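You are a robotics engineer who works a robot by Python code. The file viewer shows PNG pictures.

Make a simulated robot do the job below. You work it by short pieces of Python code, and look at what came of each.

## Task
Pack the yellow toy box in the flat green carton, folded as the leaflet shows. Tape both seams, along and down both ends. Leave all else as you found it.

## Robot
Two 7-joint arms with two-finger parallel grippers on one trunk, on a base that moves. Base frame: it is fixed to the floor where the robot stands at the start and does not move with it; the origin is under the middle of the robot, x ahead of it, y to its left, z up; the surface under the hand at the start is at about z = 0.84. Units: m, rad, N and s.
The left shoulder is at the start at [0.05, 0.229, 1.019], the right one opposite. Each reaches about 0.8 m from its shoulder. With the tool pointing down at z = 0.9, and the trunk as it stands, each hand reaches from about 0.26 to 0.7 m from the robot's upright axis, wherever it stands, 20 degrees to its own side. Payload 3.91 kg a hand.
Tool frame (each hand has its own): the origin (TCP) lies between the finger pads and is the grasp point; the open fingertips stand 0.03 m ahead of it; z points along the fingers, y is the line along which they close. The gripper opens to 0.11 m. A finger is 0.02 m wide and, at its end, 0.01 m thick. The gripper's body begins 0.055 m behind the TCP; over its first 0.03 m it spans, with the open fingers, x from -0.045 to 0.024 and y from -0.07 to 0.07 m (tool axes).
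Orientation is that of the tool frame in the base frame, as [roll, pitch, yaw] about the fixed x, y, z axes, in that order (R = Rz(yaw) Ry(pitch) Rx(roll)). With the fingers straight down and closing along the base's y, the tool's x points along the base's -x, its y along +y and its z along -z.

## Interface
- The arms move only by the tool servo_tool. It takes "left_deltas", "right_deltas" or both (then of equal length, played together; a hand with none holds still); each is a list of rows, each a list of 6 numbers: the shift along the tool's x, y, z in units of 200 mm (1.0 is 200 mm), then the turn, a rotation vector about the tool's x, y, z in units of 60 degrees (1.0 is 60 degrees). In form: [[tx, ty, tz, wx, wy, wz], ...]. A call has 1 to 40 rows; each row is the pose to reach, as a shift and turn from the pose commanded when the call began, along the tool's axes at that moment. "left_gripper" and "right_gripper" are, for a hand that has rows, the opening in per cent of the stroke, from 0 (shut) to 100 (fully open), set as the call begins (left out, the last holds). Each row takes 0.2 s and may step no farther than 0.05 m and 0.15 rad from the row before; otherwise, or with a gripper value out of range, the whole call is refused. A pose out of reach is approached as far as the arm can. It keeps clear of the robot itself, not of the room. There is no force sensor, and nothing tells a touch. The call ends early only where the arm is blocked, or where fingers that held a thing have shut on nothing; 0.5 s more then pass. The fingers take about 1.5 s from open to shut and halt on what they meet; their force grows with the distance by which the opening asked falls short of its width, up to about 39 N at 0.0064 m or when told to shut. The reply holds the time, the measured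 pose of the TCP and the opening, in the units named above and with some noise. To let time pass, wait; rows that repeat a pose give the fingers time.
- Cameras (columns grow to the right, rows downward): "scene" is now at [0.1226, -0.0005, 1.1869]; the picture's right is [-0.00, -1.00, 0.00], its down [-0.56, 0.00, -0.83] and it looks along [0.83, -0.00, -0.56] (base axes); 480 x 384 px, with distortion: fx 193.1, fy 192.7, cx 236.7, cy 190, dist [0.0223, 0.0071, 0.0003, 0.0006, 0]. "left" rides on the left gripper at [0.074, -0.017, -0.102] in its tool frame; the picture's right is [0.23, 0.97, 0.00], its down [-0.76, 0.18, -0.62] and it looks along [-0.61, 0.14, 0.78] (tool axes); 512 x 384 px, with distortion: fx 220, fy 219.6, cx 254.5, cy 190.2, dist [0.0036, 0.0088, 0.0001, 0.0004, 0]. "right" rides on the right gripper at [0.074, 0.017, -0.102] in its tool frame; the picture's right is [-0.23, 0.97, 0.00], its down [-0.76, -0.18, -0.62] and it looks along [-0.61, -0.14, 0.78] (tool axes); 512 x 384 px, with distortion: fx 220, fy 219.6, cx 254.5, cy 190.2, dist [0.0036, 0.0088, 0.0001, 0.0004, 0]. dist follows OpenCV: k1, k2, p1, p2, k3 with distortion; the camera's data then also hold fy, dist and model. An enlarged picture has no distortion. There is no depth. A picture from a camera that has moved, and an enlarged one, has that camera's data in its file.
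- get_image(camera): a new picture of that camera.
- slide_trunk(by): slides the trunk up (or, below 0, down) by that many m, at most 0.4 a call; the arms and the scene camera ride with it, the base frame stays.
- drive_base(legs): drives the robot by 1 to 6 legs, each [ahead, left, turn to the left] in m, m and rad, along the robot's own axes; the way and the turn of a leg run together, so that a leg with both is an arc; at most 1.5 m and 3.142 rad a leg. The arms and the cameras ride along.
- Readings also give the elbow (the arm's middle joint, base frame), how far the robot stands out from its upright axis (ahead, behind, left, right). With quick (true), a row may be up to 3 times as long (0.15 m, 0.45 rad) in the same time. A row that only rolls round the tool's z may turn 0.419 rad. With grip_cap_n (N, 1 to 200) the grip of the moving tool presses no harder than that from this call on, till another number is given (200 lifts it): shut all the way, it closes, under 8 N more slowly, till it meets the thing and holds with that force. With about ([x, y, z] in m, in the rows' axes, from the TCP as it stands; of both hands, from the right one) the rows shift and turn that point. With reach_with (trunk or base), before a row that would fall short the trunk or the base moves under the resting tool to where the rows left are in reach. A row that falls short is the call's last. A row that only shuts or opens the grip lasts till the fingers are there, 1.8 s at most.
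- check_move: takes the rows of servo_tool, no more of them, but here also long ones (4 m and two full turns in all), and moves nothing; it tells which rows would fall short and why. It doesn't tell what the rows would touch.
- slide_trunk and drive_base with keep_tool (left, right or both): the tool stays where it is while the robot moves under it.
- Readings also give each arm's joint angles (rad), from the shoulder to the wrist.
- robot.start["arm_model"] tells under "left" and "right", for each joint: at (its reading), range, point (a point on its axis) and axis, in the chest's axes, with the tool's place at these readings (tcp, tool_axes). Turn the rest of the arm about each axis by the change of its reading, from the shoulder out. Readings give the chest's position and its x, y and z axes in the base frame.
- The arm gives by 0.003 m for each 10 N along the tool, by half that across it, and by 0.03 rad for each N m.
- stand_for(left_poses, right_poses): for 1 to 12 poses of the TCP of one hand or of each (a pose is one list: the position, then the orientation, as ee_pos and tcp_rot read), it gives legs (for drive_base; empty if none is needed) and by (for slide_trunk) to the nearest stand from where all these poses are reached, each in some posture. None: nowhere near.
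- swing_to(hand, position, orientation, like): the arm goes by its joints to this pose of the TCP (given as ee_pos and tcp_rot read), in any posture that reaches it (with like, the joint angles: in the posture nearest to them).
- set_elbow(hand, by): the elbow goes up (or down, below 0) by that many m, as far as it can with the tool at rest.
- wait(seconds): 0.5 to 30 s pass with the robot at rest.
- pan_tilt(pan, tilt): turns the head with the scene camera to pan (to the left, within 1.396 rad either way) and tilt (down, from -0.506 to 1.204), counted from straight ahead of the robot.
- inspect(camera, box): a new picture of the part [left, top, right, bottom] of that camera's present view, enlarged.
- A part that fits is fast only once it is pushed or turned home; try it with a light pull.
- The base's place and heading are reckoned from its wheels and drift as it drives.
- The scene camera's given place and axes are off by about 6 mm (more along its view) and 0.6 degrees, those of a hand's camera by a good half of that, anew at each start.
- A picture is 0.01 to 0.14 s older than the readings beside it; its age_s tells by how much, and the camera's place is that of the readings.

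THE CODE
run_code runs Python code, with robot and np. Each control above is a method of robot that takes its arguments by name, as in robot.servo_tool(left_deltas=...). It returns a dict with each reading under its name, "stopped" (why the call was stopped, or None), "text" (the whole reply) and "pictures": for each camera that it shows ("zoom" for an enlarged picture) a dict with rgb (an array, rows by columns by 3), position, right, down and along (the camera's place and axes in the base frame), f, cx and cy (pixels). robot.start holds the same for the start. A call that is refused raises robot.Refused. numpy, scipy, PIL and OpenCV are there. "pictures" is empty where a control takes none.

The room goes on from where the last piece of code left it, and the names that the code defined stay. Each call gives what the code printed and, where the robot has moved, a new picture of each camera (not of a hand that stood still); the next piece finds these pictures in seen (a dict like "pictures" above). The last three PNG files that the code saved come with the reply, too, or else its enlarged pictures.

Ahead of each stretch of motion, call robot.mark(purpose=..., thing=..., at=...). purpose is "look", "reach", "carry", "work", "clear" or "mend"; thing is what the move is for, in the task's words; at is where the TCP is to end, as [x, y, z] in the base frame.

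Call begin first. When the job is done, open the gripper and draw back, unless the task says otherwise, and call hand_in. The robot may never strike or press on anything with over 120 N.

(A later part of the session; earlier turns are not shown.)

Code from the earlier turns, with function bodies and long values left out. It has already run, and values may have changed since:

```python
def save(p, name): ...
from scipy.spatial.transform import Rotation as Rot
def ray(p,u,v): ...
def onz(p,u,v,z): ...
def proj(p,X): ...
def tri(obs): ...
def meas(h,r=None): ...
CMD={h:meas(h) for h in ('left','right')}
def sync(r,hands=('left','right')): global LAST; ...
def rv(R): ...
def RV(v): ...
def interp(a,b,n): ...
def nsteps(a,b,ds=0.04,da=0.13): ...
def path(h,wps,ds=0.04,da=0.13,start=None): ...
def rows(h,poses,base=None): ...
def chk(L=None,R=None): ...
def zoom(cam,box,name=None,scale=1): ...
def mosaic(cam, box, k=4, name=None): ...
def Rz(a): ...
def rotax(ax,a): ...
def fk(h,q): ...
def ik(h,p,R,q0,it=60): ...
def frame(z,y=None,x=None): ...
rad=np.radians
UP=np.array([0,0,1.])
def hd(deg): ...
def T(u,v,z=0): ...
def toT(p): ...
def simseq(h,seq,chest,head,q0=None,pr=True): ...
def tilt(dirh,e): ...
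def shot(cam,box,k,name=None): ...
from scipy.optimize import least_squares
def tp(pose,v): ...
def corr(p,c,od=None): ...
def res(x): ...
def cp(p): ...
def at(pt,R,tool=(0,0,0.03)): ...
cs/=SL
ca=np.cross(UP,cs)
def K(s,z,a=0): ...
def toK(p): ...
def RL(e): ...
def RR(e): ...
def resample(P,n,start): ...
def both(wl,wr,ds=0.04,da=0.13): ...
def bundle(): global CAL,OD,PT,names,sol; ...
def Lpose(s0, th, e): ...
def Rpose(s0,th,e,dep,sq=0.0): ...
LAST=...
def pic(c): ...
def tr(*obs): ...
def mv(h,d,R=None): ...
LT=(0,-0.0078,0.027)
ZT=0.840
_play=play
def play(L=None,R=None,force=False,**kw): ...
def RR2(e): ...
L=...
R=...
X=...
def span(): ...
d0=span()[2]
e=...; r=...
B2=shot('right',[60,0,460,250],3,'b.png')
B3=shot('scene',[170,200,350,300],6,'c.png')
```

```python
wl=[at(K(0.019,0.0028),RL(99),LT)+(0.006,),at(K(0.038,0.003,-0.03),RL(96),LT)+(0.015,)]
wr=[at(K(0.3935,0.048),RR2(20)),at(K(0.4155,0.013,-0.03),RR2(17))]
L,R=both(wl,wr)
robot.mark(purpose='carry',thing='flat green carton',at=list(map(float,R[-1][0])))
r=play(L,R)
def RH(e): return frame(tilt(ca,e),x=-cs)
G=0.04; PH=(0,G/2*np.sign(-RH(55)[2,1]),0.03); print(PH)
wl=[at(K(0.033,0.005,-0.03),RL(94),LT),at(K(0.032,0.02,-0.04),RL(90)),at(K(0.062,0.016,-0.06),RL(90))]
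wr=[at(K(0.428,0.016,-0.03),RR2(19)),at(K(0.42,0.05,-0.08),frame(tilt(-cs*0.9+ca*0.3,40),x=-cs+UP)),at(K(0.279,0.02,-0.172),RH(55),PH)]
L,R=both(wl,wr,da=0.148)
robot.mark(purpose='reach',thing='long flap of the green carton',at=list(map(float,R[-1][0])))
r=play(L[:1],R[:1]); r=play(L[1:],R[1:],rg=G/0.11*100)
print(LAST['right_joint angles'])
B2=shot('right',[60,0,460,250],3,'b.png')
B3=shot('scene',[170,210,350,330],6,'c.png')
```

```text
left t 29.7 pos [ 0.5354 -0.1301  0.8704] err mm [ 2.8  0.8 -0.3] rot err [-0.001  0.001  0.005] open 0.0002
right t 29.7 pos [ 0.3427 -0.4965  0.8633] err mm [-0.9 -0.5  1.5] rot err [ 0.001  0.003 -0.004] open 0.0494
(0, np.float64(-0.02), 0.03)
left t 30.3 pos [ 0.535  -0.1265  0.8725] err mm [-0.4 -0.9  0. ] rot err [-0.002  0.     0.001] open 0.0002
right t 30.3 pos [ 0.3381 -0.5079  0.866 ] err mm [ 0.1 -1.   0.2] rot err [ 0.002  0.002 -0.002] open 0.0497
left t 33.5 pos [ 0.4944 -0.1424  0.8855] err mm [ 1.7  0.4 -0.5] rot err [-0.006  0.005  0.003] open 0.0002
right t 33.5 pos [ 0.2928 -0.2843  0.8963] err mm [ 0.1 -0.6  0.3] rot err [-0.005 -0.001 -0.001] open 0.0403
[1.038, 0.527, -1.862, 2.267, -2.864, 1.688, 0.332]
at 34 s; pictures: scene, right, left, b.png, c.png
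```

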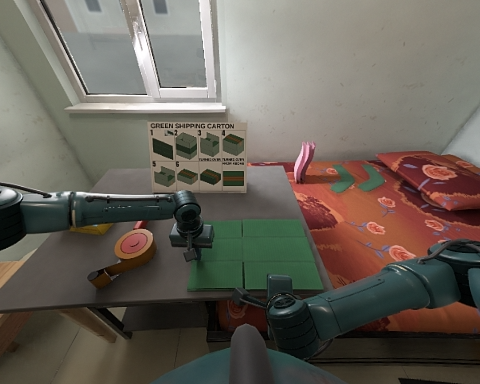

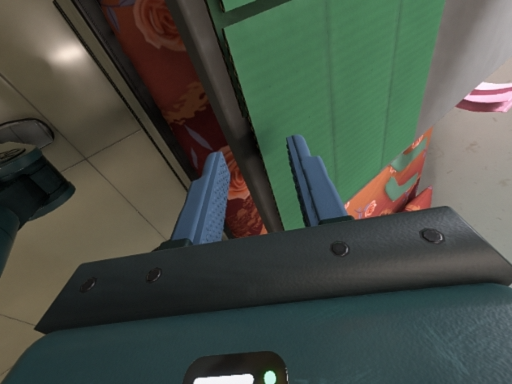

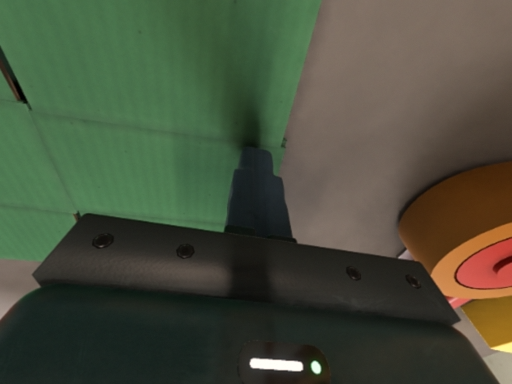

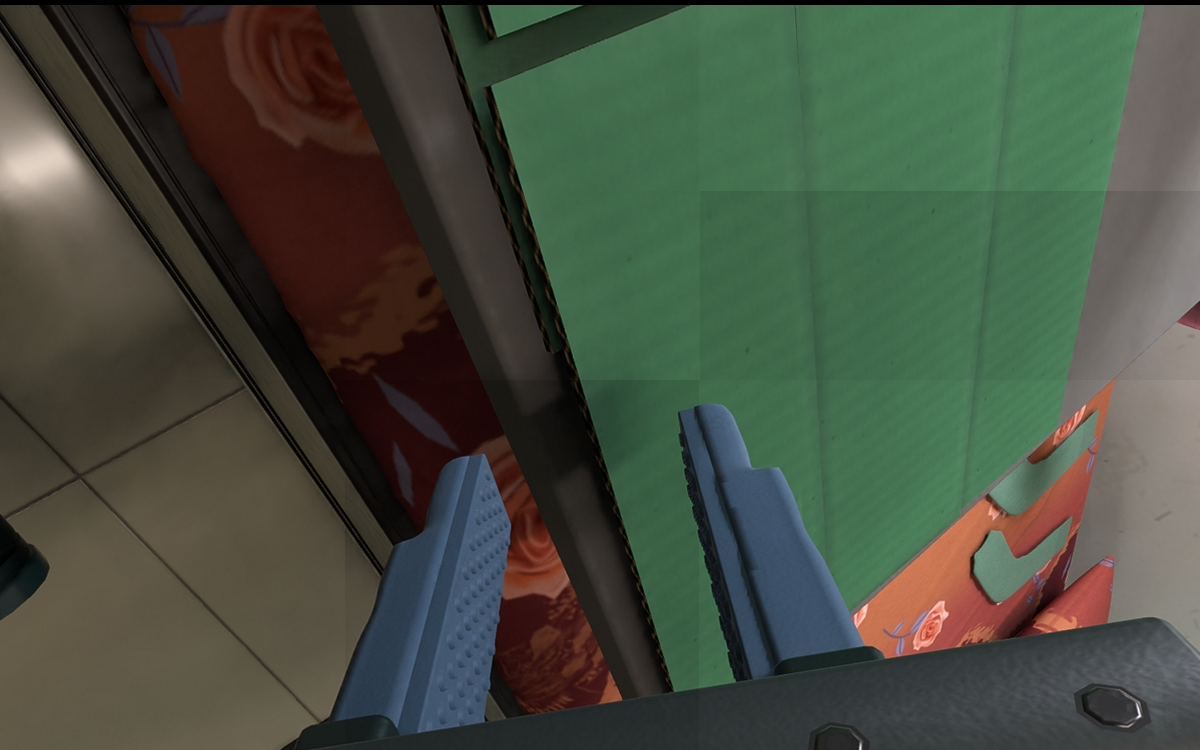

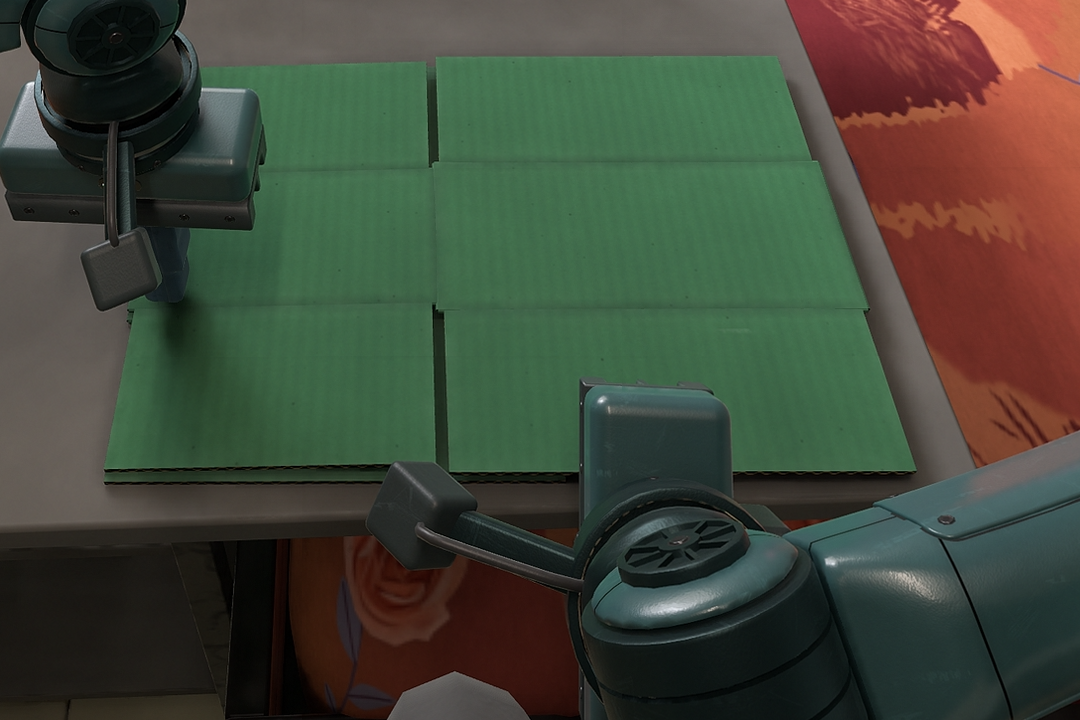

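```python
sl=pic('left')
Q={}
for n,o in [('sNR',[(B2,491,86),(B3,449,471)]),('sNL',[(B2,497,37),(B3,436,463)]),('Lcn',[(sl,284,149),(B3,128,308)]),('H1n',[(sl,18,99),(B3,444,310)])]:
    X,e=tr(*o); Q[n]=X; print(n,toK(X),e)
for n,uv,z in [('NL',(105,467),0.007),('NR',(916,470),0.013),('FR',(778,56),0.013),('Rcn',(869,309),0.013),('Lcn',(128,308),0.007),('sFR',(437,57),0.013)]:
    Q[n+'s']=onz(cp(B3),*uv,ZT+z); print(n,toK(Q[n+'s']))
for uv,z in [((491,86),0.013),((674,690),0.013),((551,351),0.0033),((441,8),0.0033),((622,697),-0.002),((320,8),-0.002)]: print(uv,toK(onz(cp(B2),*uv,ZT+z)))
print(LAST['text'])
ch=np.array(LAST['chest position']); hh=LAST['robot x, y, heading'][2]
for back,left in [(0,0),(0.12,0),(0.2,0),(0.12,0.08),(0.16,0.12)]:
    print('back',back,left)
    c2=ch-hd(np.degrees(hh))*back+hd(np.degrees(hh)+90)*left
    simseq('right',[('hook',)+at(K(0.277,0.005,-0.155),RH(55),PH),('in',)+at(K(0.26,0.03,-0.115),RH(40),PH),('30',)+at(K(0.24,0.11,-0.09),RH(40)),('90',)+at(K(0.11,0.19,-0.04),RH(40)),('125',)+at(K(0.02,0.16,-0.04),RH(40))],c2,hh)
    simseq('left',[('hold',)+at(K(0.062,0.0,-0.06),RL(90)),('stop',)+at(K(0.04,0.03,0.02),RL(45))],c2,hh)
```

```text
sNR [ 0.21   -0.0004 -0.1384] 0.5
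sNL [ 0.2034  0.004  -0.1369] 0.1
Lcn [ 0.047   0.0256 -0.079 ] 0.3
H1n [ 0.2048  0.0117 -0.0651] 1.6
NL [ 0.0498  0.007  -0.1485]
NR [ 0.4228  0.013  -0.1321]
FR [0.4095 0.013  0.1206]
Rcn [ 0.422   0.013  -0.0517]
Lcn [ 0.0413  0.007  -0.0683]
sFR [0.1959 0.013  0.1083]
(491, 86) [ 0.2102  0.013  -0.1457]
(674, 690) [ 0.3908  0.013  -0.1354]
(551, 351) [ 0.2637  0.0033 -0.1428]
(441, 8) [ 0.1974  0.0033 -0.1464]
(622, 697) [ 0.3956 -0.002  -0.1488]
(320, 8) [ 0.1931 -0.002  -0.1663]
time: 33.5
left_ee_pos: [0.4944, -0.1424, 0.8855]
left_tcp_rot: [-3.134, -0.002, 2.667]
left_opening: 0.0002
left_joint angles: [1.393, 0.539, -1.852, 1.62, 1.393, -1.206, 1.075]
left_elbow: [0.4685, 0.139, 1.1851]
right_ee_pos: [0.2928, -0.2843, 0.8963]
right_tcp_rot: [2.527, 0.004, 1.092]
right_opening: 0.0403
right_joint angles: [1.038, 0.527, -1.862, 2.267, -2.864, 1.688, 0.332]
right_elbow: [0.1385, -0.5255, 1.0926]
left joints allow a turn about the tool's z of: [4.014, -1.92]
right joints allow a turn about the tool's z of: [2.618, -4.189]
trunk travel left (down, up): [-0.459, 0.044]
robot x, y, heading: [0.0291, -0.0666, -0.415]
stands out: [0.502, 0.295, 0.44, 0.432]
chest position: [0.0259, -0.0729, 1.2381]
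chest axes: [[0.9145, -0.4047, 0.0001], [0.4047, 0.9145, 0.0001], [-0.0001, 0.0, 1.0]]
head pan, tilt: [-0.002, 0.681]
back 0 0
right hook         q [ 1.3   0.43 -2.12  2.19 -2.74  1.52  0.55] err 0.000/0.000 margin 0.12/0.12 elbow [ 0.37 -0.41  0.31] wrist [ 0.29 -0.14  0.2 ]
right in           q [ 1.51  0.17 -2.36  2.15 -2.78  1.6   0.87] err 0.000/0.000 margin 0.09/0.09 elbow [ 0.4  -0.34  0.37] wrist [ 0.28 -0.13  0.19]
right 30           q [ 1.7   0.15 -2.25  2.21 -2.57  1.58  0.82] err 0.000/0.000 margin 0.29/0.19 elbow [ 0.4  -0.33  0.42] wrist [ 0.3  -0.11  0.25]
right 90           q [ 1.83 -0.11 -1.99  1.8  -2.22  1.47  0.56] err 0.000/0.000 margin 0.30/0.30 elbow [ 0.39 -0.25  0.47] wrist [0.36 0.02 0.33]
right 125          q [ 1.64 -0.36 -1.95  1.41 -2.28  1.48  0.43] err 0.000/0.000 margin 0.05/0.05 elbow [ 0.38 -0.17  0.41] wrist [0.37 0.11 0.3 ]
left hold         q [ 1.17  0.55 -1.59  1.59  1.22 -1.36  1.02] err 0.000/0.000 margin 0.65/0.65 elbow [0.37 0.31 0.29] wrist [0.51 0.05 0.22]
left stop         q [ 0.83  0.55 -0.86  1.08  1.69 -1.32  0.13] err 0.000/0.000 margin 0.68/0.68 elbow [0.32 0.31 0.22] wrist [0.61 0.22 0.19]
back 0.12 0
right hook         q [ 1.3   0.47 -1.93  1.86 -2.61  1.27  0.23] err 0.000/0.000 margin 0.25/0.16 elbow [ 0.24 -0.42  0.31] wrist [ 0.29 -0.14  0.2 ]
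right in           q [ 1.41  0.35 -2.11  1.82 -2.81  1.31  0.47] err 0.000/0.000 margin 0.06/0.06 elbow [ 0.26 -0.38  0.34] wrist [ 0.28 -0.13  0.19]
right 30           q [ 1.56  0.32 -2.04  1.86 -2.63  1.34  0.4 ] err 0.000/0.000 margin 0.23/0.14 elbow [ 0.27 -0.37  0.39] wrist [ 0.3  -0.11  0.25]
right 90           q [ 1.69 -0.06 -1.94  1.39 -2.3   1.27  0.2 ] err 0.000/0.000 margin 0.34/0.34 elbow [ 0.28 -0.26  0.43] wrist [0.36 0.02 0.33]
right 125          q [ 1.53 -0.38 -1.91  0.93 -2.32  1.23  0.08] err 0.000/0.000 margin 0.02/0.02 elbow [ 0.26 -0.16  0.38] wrist [0.37 0.11 0.3 ]
left hold         q [ 1.15  0.26 -1.36  0.92  1.19 -1.4   0.59] err 0.000/0.000 margin 0.60/0.60 elbow [0.27 0.22 0.28] wrist [0.51 0.05 0.22]
left stop         q [ 1.22  0.11 -0.69  0.03  1.47 -1.44 -0.34] err 0.044/0.044 margin 0.00/0.00 elbow [0.29 0.18 0.31] wrist [0.56 0.21 0.2 ]
back 0.2 0
right hook         q [ 1.31  0.4  -1.87  1.56 -2.5   1.1   0.02] err 0.000/0.000 margin 0.36/0.17 elbow [ 0.17 -0.39  0.32] wrist [ 0.29 -0.14  0.2 ]
right in           q [ 1.38  0.31 -2.01  1.53 -2.75  1.11  0.28] err 0.000/0.000 margin 0.12/0.12 elbow [ 0.19 -0.37  0.33] wrist [ 0.28 -0.13  0.19]
right 30           q [ 1.51  0.29 -1.96  1.56 -2.59  1.15  0.2 ] err 0.000/0.000 margin 0.27/0.20 elbow [ 0.19 -0.36  0.37] wrist [ 0.3  -0.11  0.25]
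right 90           q [ 1.6  -0.15 -1.89  0.98 -2.27  1.1  -0.07] err 0.000/0.000 margin 0.26/0.26 elbow [ 0.2  -0.23  0.4 ] wrist [0.36 0.02 0.33]
right 125          q [ 1.45 -0.4  -1.89  0.49 -2.27  1.04 -0.19] err 0.075/0.075 margin 0.00/0.00 elbow [ 0.17 -0.15  0.36] wrist [0.38 0.06 0.3 ]
left hold         q [ 1.22 -0.01 -1.24  0.34  1.12 -1.34  0.28] err 0.031/0.031 margin 0.31/0.31 elbow [0.2  0.14 0.3 ] wrist [0.48 0.06 0.22]
left stop         q [ 1.15  0.19 -0.79  0.34  1.5  -1.43 -0.14] err 0.121/0.121 margin 0.31/0.01 elbow [0.2  0.21 0.28] wrist [0.49 0.2  0.22]
back 0.12 0.08
right hook         q [ 1.15  0.75 -1.76  1.95 -2.7   1.21  0.02] err 0.000/0.000 margin 0.16/0.10 elbow [ 0.19 -0.41  0.3 ] wrist [ 0.29 -0.14  0.2 ]
right in           q [ 1.34  0.64 -2.02  1.93 -2.86  1.23  0.33] err 0.029/0.029 margin 0.00/0.00 elbow [ 0.22 -0.38  0.33] wrist [ 0.28 -0.13  0.19]
right 30           q [ 1.41  0.64 -1.89  1.99 -2.78  1.31  0.2 ] err 0.000/0.003 margin 0.08/0.00 elbow [ 0.23 -0.38  0.35] wrist [ 0.3  -0.11  0.25]
right 90           q [ 1.7   0.19 -1.93  1.63 -2.38  1.27  0.2 ] err 0.000/0.000 margin 0.48/0.22 elbow [ 0.28 -0.26  0.43] wrist [0.36 0.02 0.33]
right 125          q [ 1.62 -0.11 -1.95  1.31 -2.35  1.24  0.2 ] err 0.000/0.000 margin 0.29/0.29 elbow [ 0.28 -0.16  0.4 ] wrist [0.37 0.11 0.3 ]
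left hold         q [ 1.16  0.03 -1.35  0.72  1.15 -1.4   0.63] err 0.000/0.000 margin 0.43/0.43 elbow [0.28 0.23 0.28] wrist [0.51 0.05 0.22]
left stop         q [ 1.09  0.09 -0.7   0.38  1.44 -1.36 -0.07] err 0.044/0.044 margin 0.34/0.04 elbow [0.27 0.26 0.27] wrist [0.56 0.22 0.2 ]
back 0.16 0.12
right hook         q [ 1.1   0.82 -1.63  1.83 -2.64  1.09 -0.17] err 0.000/0.000 margin 0.22/0.09 elbow [ 0.13 -0.38  0.29] wrist [ 0.29 -0.14  0.2 ]
right in           q [ 1.18  0.76 -1.77  1.82 -2.86  1.09  0.09] err 0.030/0.030 margin 0.00/0.00 elbow [ 0.15 -0.37  0.3 ] wrist [ 0.28 -0.12  0.19]
right 30           q [ 1.31  0.74 -1.73  1.88 -2.78  1.17  0.  ] err 0.000/0.002 margin 0.08/0.00 elbow [ 0.16 -0.36  0.33] wrist [ 0.3  -0.11  0.25]
right 90           q [ 1.65  0.29 -1.88  1.56 -2.41  1.19  0.06] err 0.000/0.000 margin 0.45/0.20 elbow [ 0.24 -0.24  0.41] wrist [0.36 0.02 0.33]
right 125          q [ 1.6  -0.01 -1.94  1.26 -2.37  1.15  0.11] err 0.000/0.000 margin 0.39/0.39 elbow [ 0.25 -0.15  0.4 ] wrist [0.37 0.11 0.3 ]
left hold         q [ 1.2  -0.18 -1.28  0.4   1.09 -1.35  0.51] err 0.026/0.026 margin 0.23/0.23 elbow [0.23 0.21 0.29] wrist [0.48 0.06 0.22]
left stop         q [ 1.1   0.05 -0.79  0.4   1.48 -1.28 -0.  ] err 0.081/0.081 margin 0.36/0.06 elbow [0.24 0.29 0.27] wrist [0.52 0.22 0.2 ]
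at 34 s; pictures: none, as the robot has not moved
```

```python
O=K(0.039,0,-0.0257); cs=Rz(rad(2.9))@cs; ca=np.cross(UP,cs)
robot.mark(purpose='reach',thing='long flap of the green carton',at=list(map(float,at(K(0.237,0.0045,-0.124),RH(57),PH)[0])))
wl=[at(K(0.023,0.012,-0.034),RL(90))+(0.012,),at(K(0.023,0.007,-0.034),RL(90))+(0.005,)]
wr=[at(K(0.237,0.0055,-0.132),RH(57),PH),at(K(0.237,0.0045,-0.124),RH(57),PH)]
L,R=both(wl,wr)
def hookpose(ph,e,d,s=0.237):
    E=K(s,0.0085+0.081*np.sin(rad(ph)),-0.046-0.081*np.cos(rad(ph)))
    return at(E+tilt(ca,e)*d,RH(e),PH)
R2=[hookpose(*x) for x in [(2,57,0.005),(6,56,0.006),(12,55,0.007),(19,53,0.010),(26,50,0.015)]]
print(chk(R=R+R2))
r=play(L,R)
robot.mark(purpose='work',thing='long flap of the green carton',at=list(map(float,R2[-1][0])))
r=play([at(K(0.023,0.0015,-0.034),RL(90))],R2)
print(LAST['right_joint angles'])
B1=shot('left',[0,0,400,260],2.5,'a.png')
B2=shot('right',[60,0,460,250],3,'b.png')
B3=shot('scene',[170,210,350,330],6,'c.png')
```

```text
every row is in reach
left t 35.3 pos [ 0.4928 -0.1442  0.8786] err mm [-0.4  0.8  1.6] rot err [-0.008  0.004 -0.003] open 0.0002
right t 35.3 pos [ 0.3184 -0.2998  0.8812] err mm [-4.7  2.9  0.6] rot err [0.008 0.02  0.   ] open 0.0413
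left t 36.8 pos [ 0.4967 -0.1451  0.8796] err mm [ 3.5 -0.1  8.1] rot err [-0.009 -0.001  0.004] open 0.0002
right t 36.8 pos [ 0.3318 -0.3092  0.9087] err mm [-0.8 -2.2  0.3] rot err [-0.009  0.004 -0.005] open 0.0407
[1.176, 0.557, -1.92, 2.211, -2.861, 1.557, 0.304]
at 37 s; pictures: scene, right, left, a.png, b.png, c.png
```

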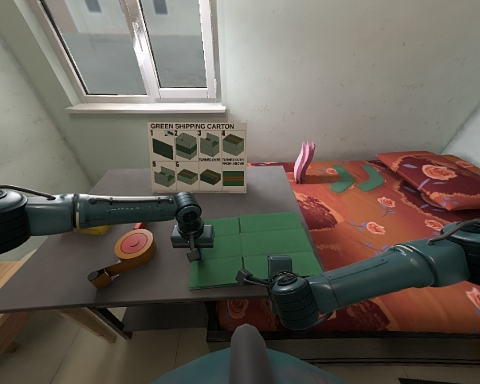

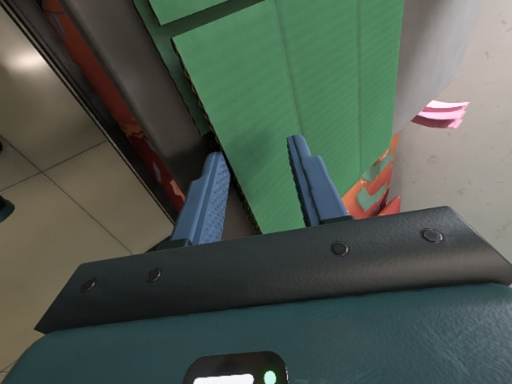

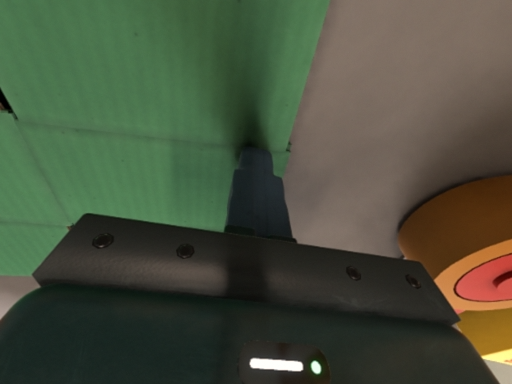

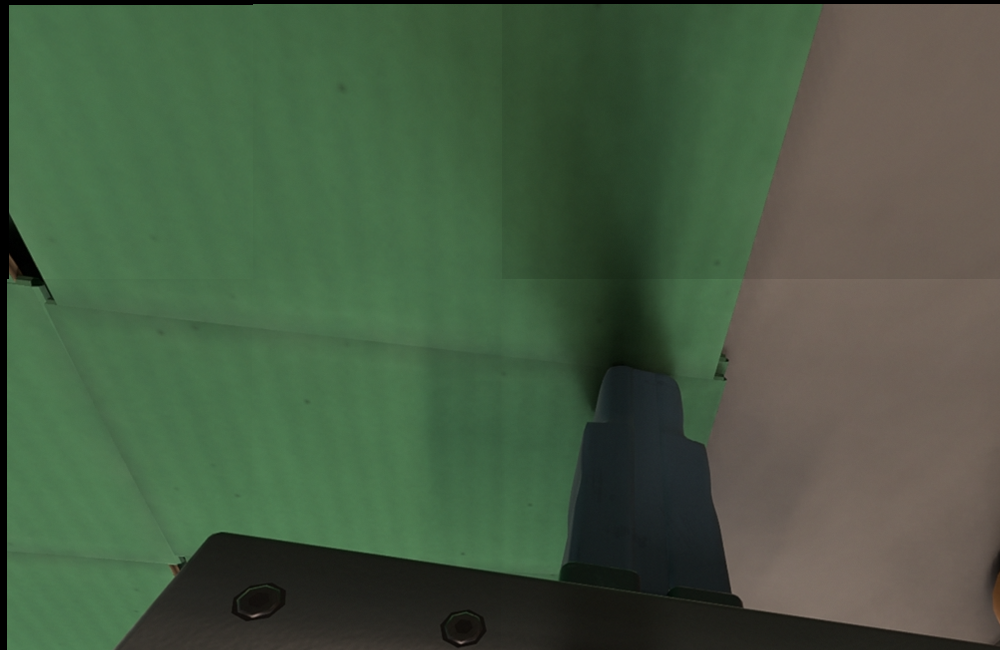

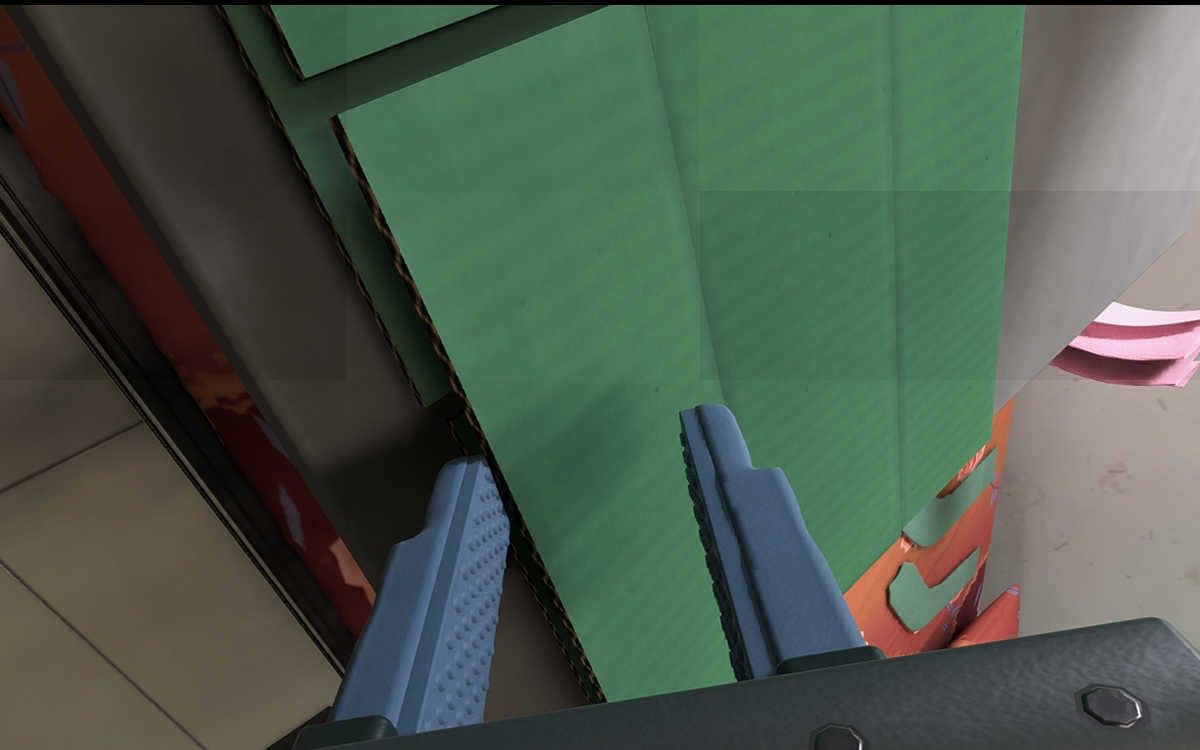

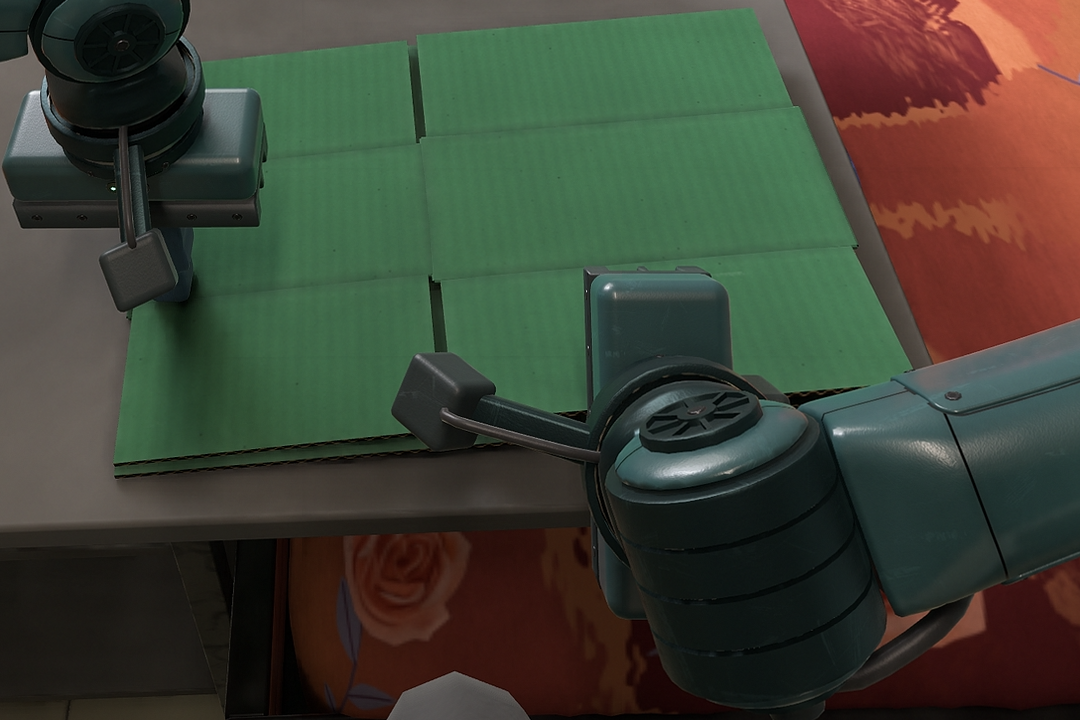

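```python
DIM=dict(L=0.2205,W=0.1603,t=0.0033,hl=0.046,hs=0.0427,F=0.080,g=0.003)
def panel(st,n):
    L_,W_=st.get('L',DIM['L']),st.get('W',DIM['W']); th=rad(st['th'])
    H=[np.array([0,0,0.]),np.array([W_*np.cos(th),0,W_*np.sin(th)]),np.array([L_+W_*np.cos(th),0,W_*np.sin(th)]),np.array([L_,0,0.])]
    a,b={'A':(0,1),'B':(1,2),'C':(2,3),'D':(3,0)}[n]
    d=H[b]-H[a]; l=np.linalg.norm(d); d/=l
    return H[a],d,l,np.array([-d[2],0,d[0]])
def cpt(st,n,end,side,f=None,out=1):
    # panel n, end 0/1 (going A,B,C,D), side 'n'/'f', f None: wall corner, else fraction of flap; carton axes x=s,y=a,z=up
    o,d,l,nr=panel(st,n); sg=-1 if side=='n' else 1; h=DIM['hl'] if n in 'BD' else DIM['hs']; ay=np.array([0,sg,0.]); gap=st.get('gap',0.0003)
    if f is None: X=o+d*l*end+ay*h+nr*(gap+DIM['t']*out)
    else:
        ph=rad(st.get(n+side,0)); fd=ay*np.cos(ph)-nr*np.sin(ph); fn=nr*np.cos(ph)+ay*np.sin(ph)
        X=o+d*(DIM['g']+(l-2*DIM['g'])*end)+ay*h+nr*(gap+DIM['t']/2)+fd*DIM['F']*f+fn*DIM['t']*(out-0.5)
    return st['p']+st['R']@X
def fit(st,obs,free,pr=True,prior=None):
    ob=[(cp(p),u,v,k) for p,u,v,k in obs]
    def mk(x):
        s=dict(st); s['p']=st['p']+x[:3]; s['R']=RV(x[3:6])@st['R']
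        for k,v in zip(free,x[6:]): s[k]=st.get(k,DIM.get(k,0))+(v if k in('L','W','gap') else np.degrees(v))
        return s
    def f(x):
        s=mk(x); o=[(proj(p,cpt(s,*k))[0]-[u,v])/p['f']/0.002 for p,u,v,k in ob]+[x*0.5]
        if prior: o.append(np.array(prior(s)))
        return np.concatenate(o)
    so=least_squares(f,np.zeros(6+len(free)),loss='soft_l1'); s=mk(so.x)
    if pr:
        print('res',np.round(np.linalg.norm(so.fun[:2*len(ob)].reshape(-1,2),axis=1),1)); print({k:round(s[k],4) for k in free},'p',s['p'],'rpy',np.degrees(Rot.from_matrix(s['R']).as_euler('xyz')))
    return s
ST=dict(p=K(0,0.0036),R=np.stack([cs,ca,UP],1),th=3.)
ST=fit(ST,[(B2,303,78,('A',1,'n',1)),(B2,338,114,('B',0,'n',1)),(B2,424,406,('D',0,'n',1,0)),(B2,451,419,('C',1,'n',1,0)),(B2,901,540,('B',1,'n',0)),(B2,993,414,('B',1,'f',1)),
 (B3,114,462,('A',0,'n',1)),(B3,114,474,('D',1,'n',1,0)),(B3,407,41,('A',1,'f',1)),(B3,417,35,('B',0,'f',1)),(B3,752,9,('B',1,'f',1)),(B3,798,106,('B',1,'f')),(B3,858,245,('B',1,'n')),(B3,441,280,('B',0,'n',0)),(B3,427,136,('B',0,'f',0)),
 (B1,727,378,('A',0,'n')),(B1,56,301,('A',1,'n',0))][:4]+[(B2,993,414,('B',1,'f',1)),(B3,114,462,('A',0,'n',1)),(B3,114,474,('D',1,'n',1,0)),(B3,407,41,('A',1,'f',1)),(B3,417,35,('B',0,'f',1)),(B3,752,9,('B',1,'f',1)),(B3,798,106,('B',1,'f')),(B3,858,245,('B',1,'n')),(B3,441,280,('B',0,'n',0)),(B3,427,136,('B',0,'f',0)),(B1,727,378,('A',0,'n')),(B1,56,301,('A',1,'n',0))],['th','Bn'])
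for k in [('A',0,'n'),('A',1,'n'),('B',1,'n'),('D',0,'n',1),('B',0.35,'n',1,0),('C',0.9,'n',1,0),('B',0.35,'n',0,0)]: print(k,toK(cpt(ST,*k)))
print('P',toK(tp(meas('right'),PH)),'left tip',toK(tp(meas('left'),[0,0,0.03])), np.degrees(np.arctan2(cs[1],cs[0])))
```

```text
res [ 3.9  0.6  3.5  0.4 12.7  2.8  2.4  1.3  1.8  1.5  0.8  1.3  1.1  1.7
  2.6  3.2]
{'th': np.float64(1.4007), 'Bn': np.float64(-9.9625)} p [ 0.5337 -0.1343  0.8441] rpy [   0.5648   -2.8015 -110.0392]
('A', 0, 'n') [-0.0005  0.0073 -0.0442]
('A', 1, 'n') [ 0.1589  0.0191 -0.0319]
('B', 1, 'n') [ 0.3789  0.0298 -0.0182]
('D', 0, 'n', 1) [ 0.223   0.0099 -0.1104]
('B', 0.35, 'n', 1, 0) [ 0.2427  0.0326 -0.1082]
('C', 0.9, 'n', 1, 0) [ 0.2439  0.0148 -0.1055]
('B', 0.35, 'n', 0, 0) [ 0.2372  0.0196 -0.0294]
P [ 0.2397  0.0329 -0.109 ] left tip [ 0.0219  0.0096 -0.0307] -114.46652437758863
at 37 s; pictures: none, as the robot has not moved
```

```python
def setK(st):
    global O,cs,ca
    O=st['p'].copy(); cs=st['R'][:,0]*[1,1,0]; cs/=np.linalg.norm(cs); ca=np.cross(UP,cs)
setK(ST)
P0=toK(tp(CMD['right'],PH)); print(P0)
wl=[at(K(0.026,0.017,-0.03),RL(90))+(0.02,),at(K(0.10,0.02,-0.005),RL(90)),at(K(0.10,0.003,-0.005),RL(90))+(0.009,)]
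wr=[at(K(P0[0],0.026,P0[2]),RH(50),PH),at(K(P0[0],0.019,P0[2]-0.001),RH(48),PH),at(K(P0[0],0.0115,P0[2]-0.002),RH(47),PH)]
L,R=both(wl,wr)
robot.mark(purpose='work',thing='long flap of the green carton',at=list(map(float,R[-1][0])))
r=play(L,R)
print(LAST['right_joint angles'])
B1=shot('left',[0,0,500,260],2,'a.png')
B2=shot('right',[60,0,460,250],3,'b.png')
B3=shot('scene',[170,210,350,330],6,'c.png')
```

```text
[ 0.2315  0.0325 -0.1258]
left t 38.8 pos [ 0.497  -0.2271  0.8797] err mm [ 2.3 -0.6  6.7] rot err [-0.006 -0.001  0.   ] open 0.0002
right t 38.8 pos [ 0.3279 -0.3078  0.8869] err mm [-0.9 -1.8 -0.2] rot err [-0.002  0.002 -0.003] open 0.0405
[1.513, 0.332, -2.389, 2.189, -2.861, 1.393, 0.719]
at 39 s; pictures: scene, right, left, a.png, b.png, c.png
```

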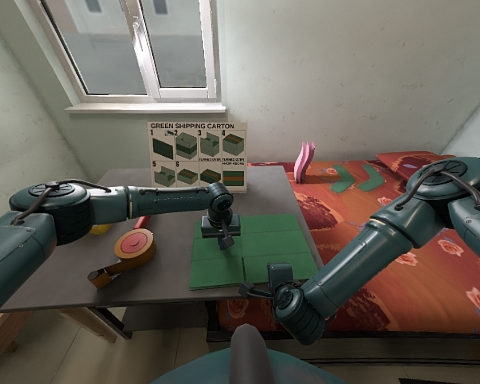

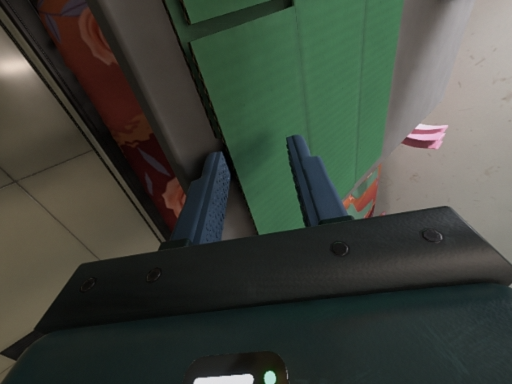

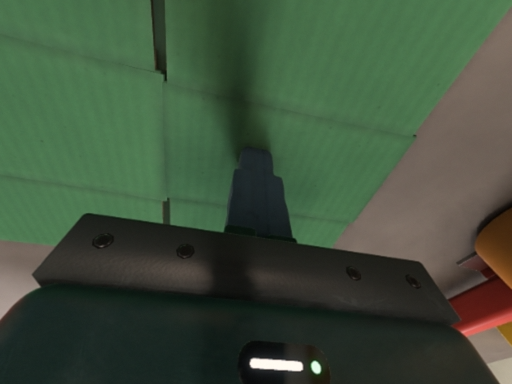

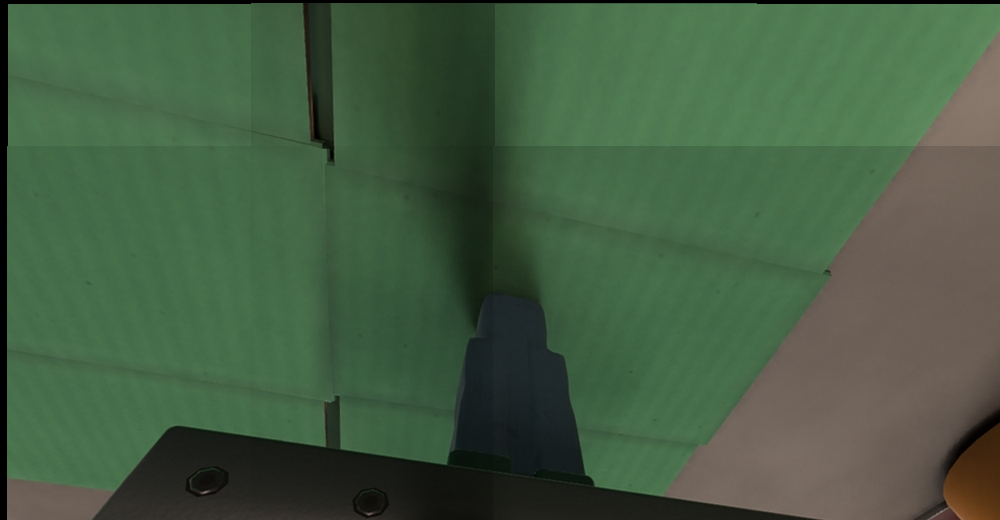

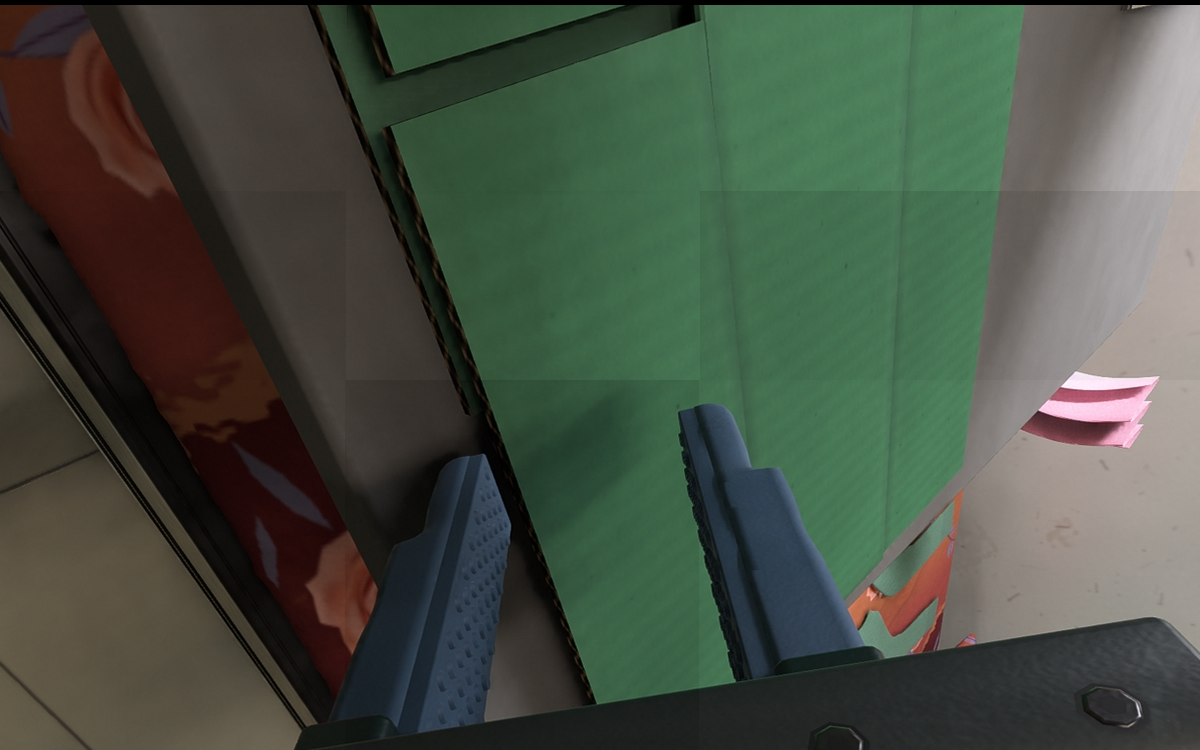

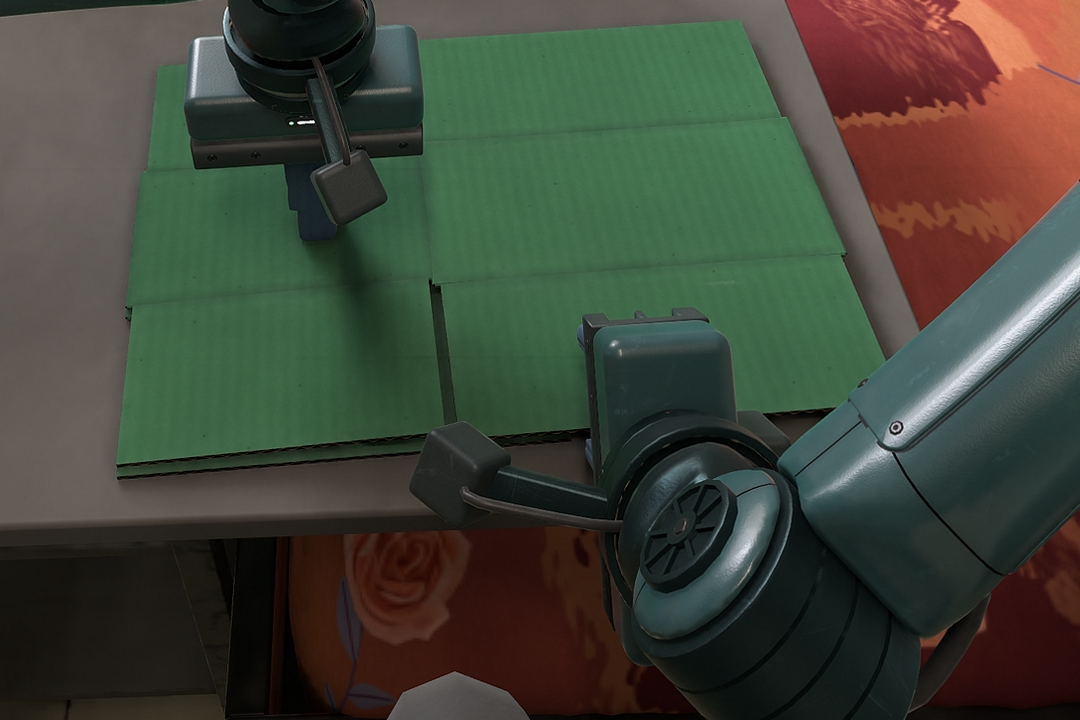

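```python
ST['Bn']=0; ST['th']=2.2
ST=fit(ST,[(B2,393,74,('A',1,'n',1)),(B2,391,126,('B',0,'n',1)),(B2,469,415,('D',0,'n',1,0)),(B2,704,21,('B',0,'n',0)),(B2,962,470,('B',1,'f',1)),(B3,117,463,('A',0,'n',1)),(B3,117,476,('D',1,'n',1,0)),(B3,158,67,('A',0,'f',1)),(B3,740,21,('B',1,'f',1)),(B3,787,117,('B',1,'f')),(B3,846,253,('B',1,'n')),(B3,441,284,('B',0,'n',0)),(B1,831,275,('A',0,'n')),(B1,709,444,('A',0,'f')),(B1,311,143,('B',0,'n',0))],['th','Bn'])
setK(ST)
for k in [('A',0,'n'),('A',1,'n'),('B',1,'n'),('D',0,'n',1),('B',0.33,'n',1,0),('C',0.9,'n',1,0),('B',0.33,'n',0,0)]: print(k,toK(cpt(ST,*k)))
print('P',toK(tp(meas('right'),PH)))
R=[at(K(0.234,0.0068,-0.129),RH(48),PH),at(K(0.234,0.0065,-0.1255),RH(48),PH),at(K(0.234,0.0065,-0.1215),RH(48),PH)]
R2=[hookpose(*x,s=0.234) for x in [(3,48,0.0065),(7,48,0.0065),(12,48,0.0065),(18,48,0.007),(25,48,0.008)]]
r=play(R=R); print('P',toK(tp(meas('right'),PH)))
shot('right',[160,90,320,230],5,'a.png')
r=play(R=R2); print('P',toK(tp(meas('right'),PH)),'cmd',toK(tp(CMD['right'],PH)))
print(LAST['right_joint angles'])
B2=shot('right',[60,0,460,250],3,'b.png')
B3=shot('scene',[170,210,350,330],6,'c.png')
```

```text
res [ 0.4  0.3  0.4  1.9  2.2  1.8  1.1  1.1  1.3  1.2  1.1  0.5  1.4  8.5
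 14. ]
{'th': np.float64(2.5622), 'Bn': np.float64(0.2216)} p [ 0.5338 -0.1344  0.8419] rpy [   0.0768   -0.1455 -109.5529]
('A', 0, 'n') [-0.0002  0.0055 -0.0427]
('A', 1, 'n') [ 0.16    0.013  -0.0427]
('B', 1, 'n') [ 0.3806  0.0136 -0.046 ]
('D', 0, 'n', 1) [ 0.2175 -0.0013 -0.126 ]
('B', 0.33, 'n', 1, 0) [ 0.2339  0.0095 -0.126 ]
('C', 0.9, 'n', 1, 0) [ 0.2389  0.0029 -0.1227]
('B', 0.33, 'n', 0, 0) [ 0.2339  0.0099 -0.046 ]
P [ 0.2324  0.0113 -0.1302]
right t 39.7 pos [ 0.3328 -0.3136  0.8822] err mm [-3.2 -1.1  0. ] rot err [ 0.004  0.008 -0.004] open 0.0405
P [ 0.2361  0.0065 -0.1245]
right t 41.1 pos [ 0.3402 -0.3179  0.909 ] err mm [-2.8 -2.9 -3.5] rot err [-0.002  0.011 -0.005] open 0.0411
P [ 0.2379  0.0333 -0.1161] cmd [ 0.234   0.0368 -0.1141]
[1.609, 0.37, -2.37, 2.215, -2.772, 1.316, 0.663]
at 41 s; pictures: scene, right, a.png, b.png, c.png
```

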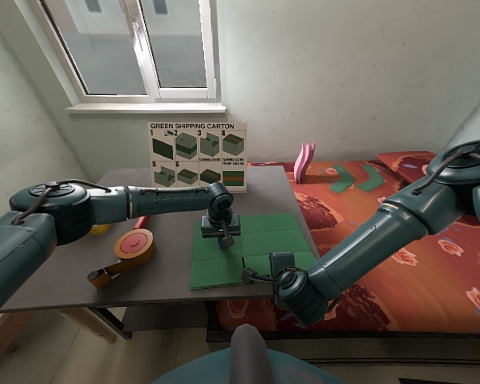

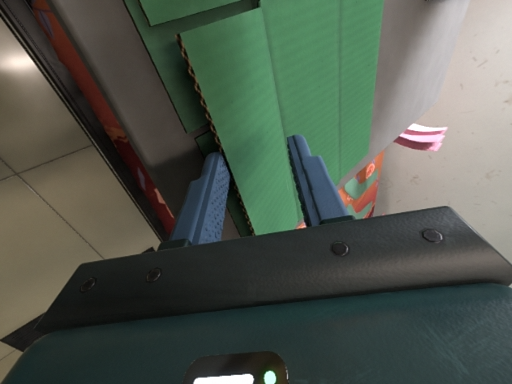

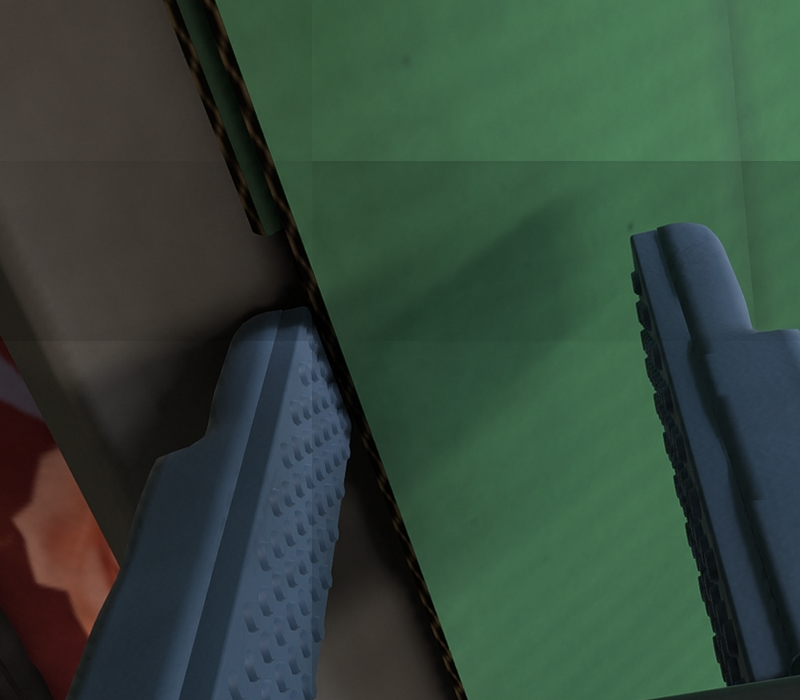

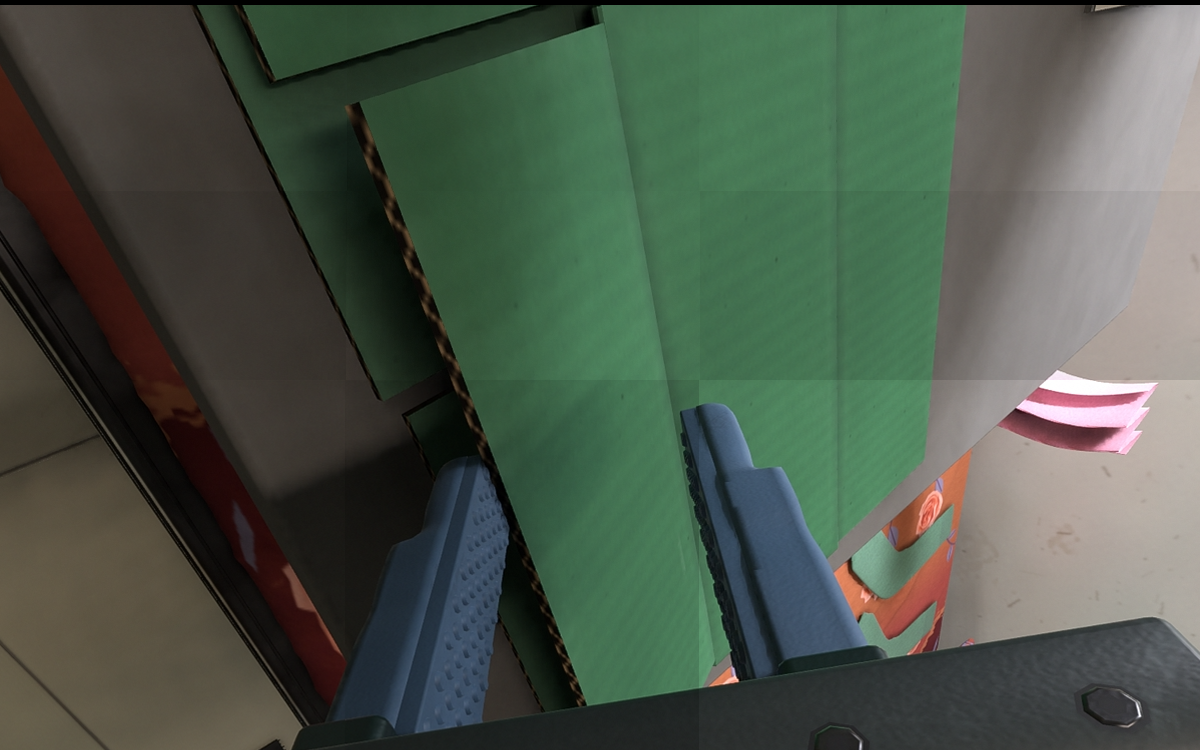

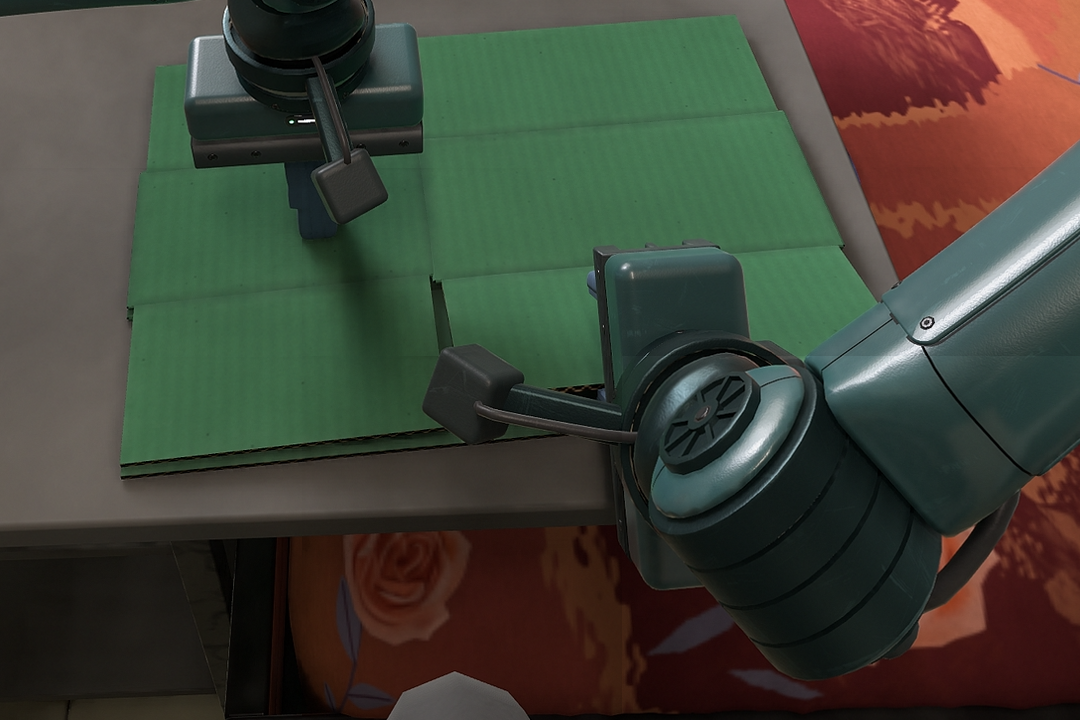

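```python
R2=[hookpose(*x,s=0.234) for x in [(31,47,0.009),(37,46,0.012),(42,45,0.018)]]
r=play(R=R2); print('P',toK(tp(meas('right'),PH)),'cmd',toK(tp(CMD['right'],PH)),'left',toK(tp(meas('left'),[0,0,0.03])))
print(LAST['right_joint angles'])
B2=shot('right',[60,0,460,250],3,'b.png')
B3=shot('scene',[170,210,350,330],6,'c.png')
```

```text
right t 42.2 pos [ 0.3567 -0.3233  0.9227] err mm [-4.  -2.  -2.6] rot err [ 0.002  0.011 -0.002] open 0.0411
P [ 0.2373  0.0473 -0.0969] cmd [ 0.234   0.05   -0.0935] left [0.0989 0.0114 0.001 ]
[1.641, 0.367, -2.365, 2.196, -2.784, 1.309, 0.663]
at 42 s; pictures: scene, right, b.png, c.png
```

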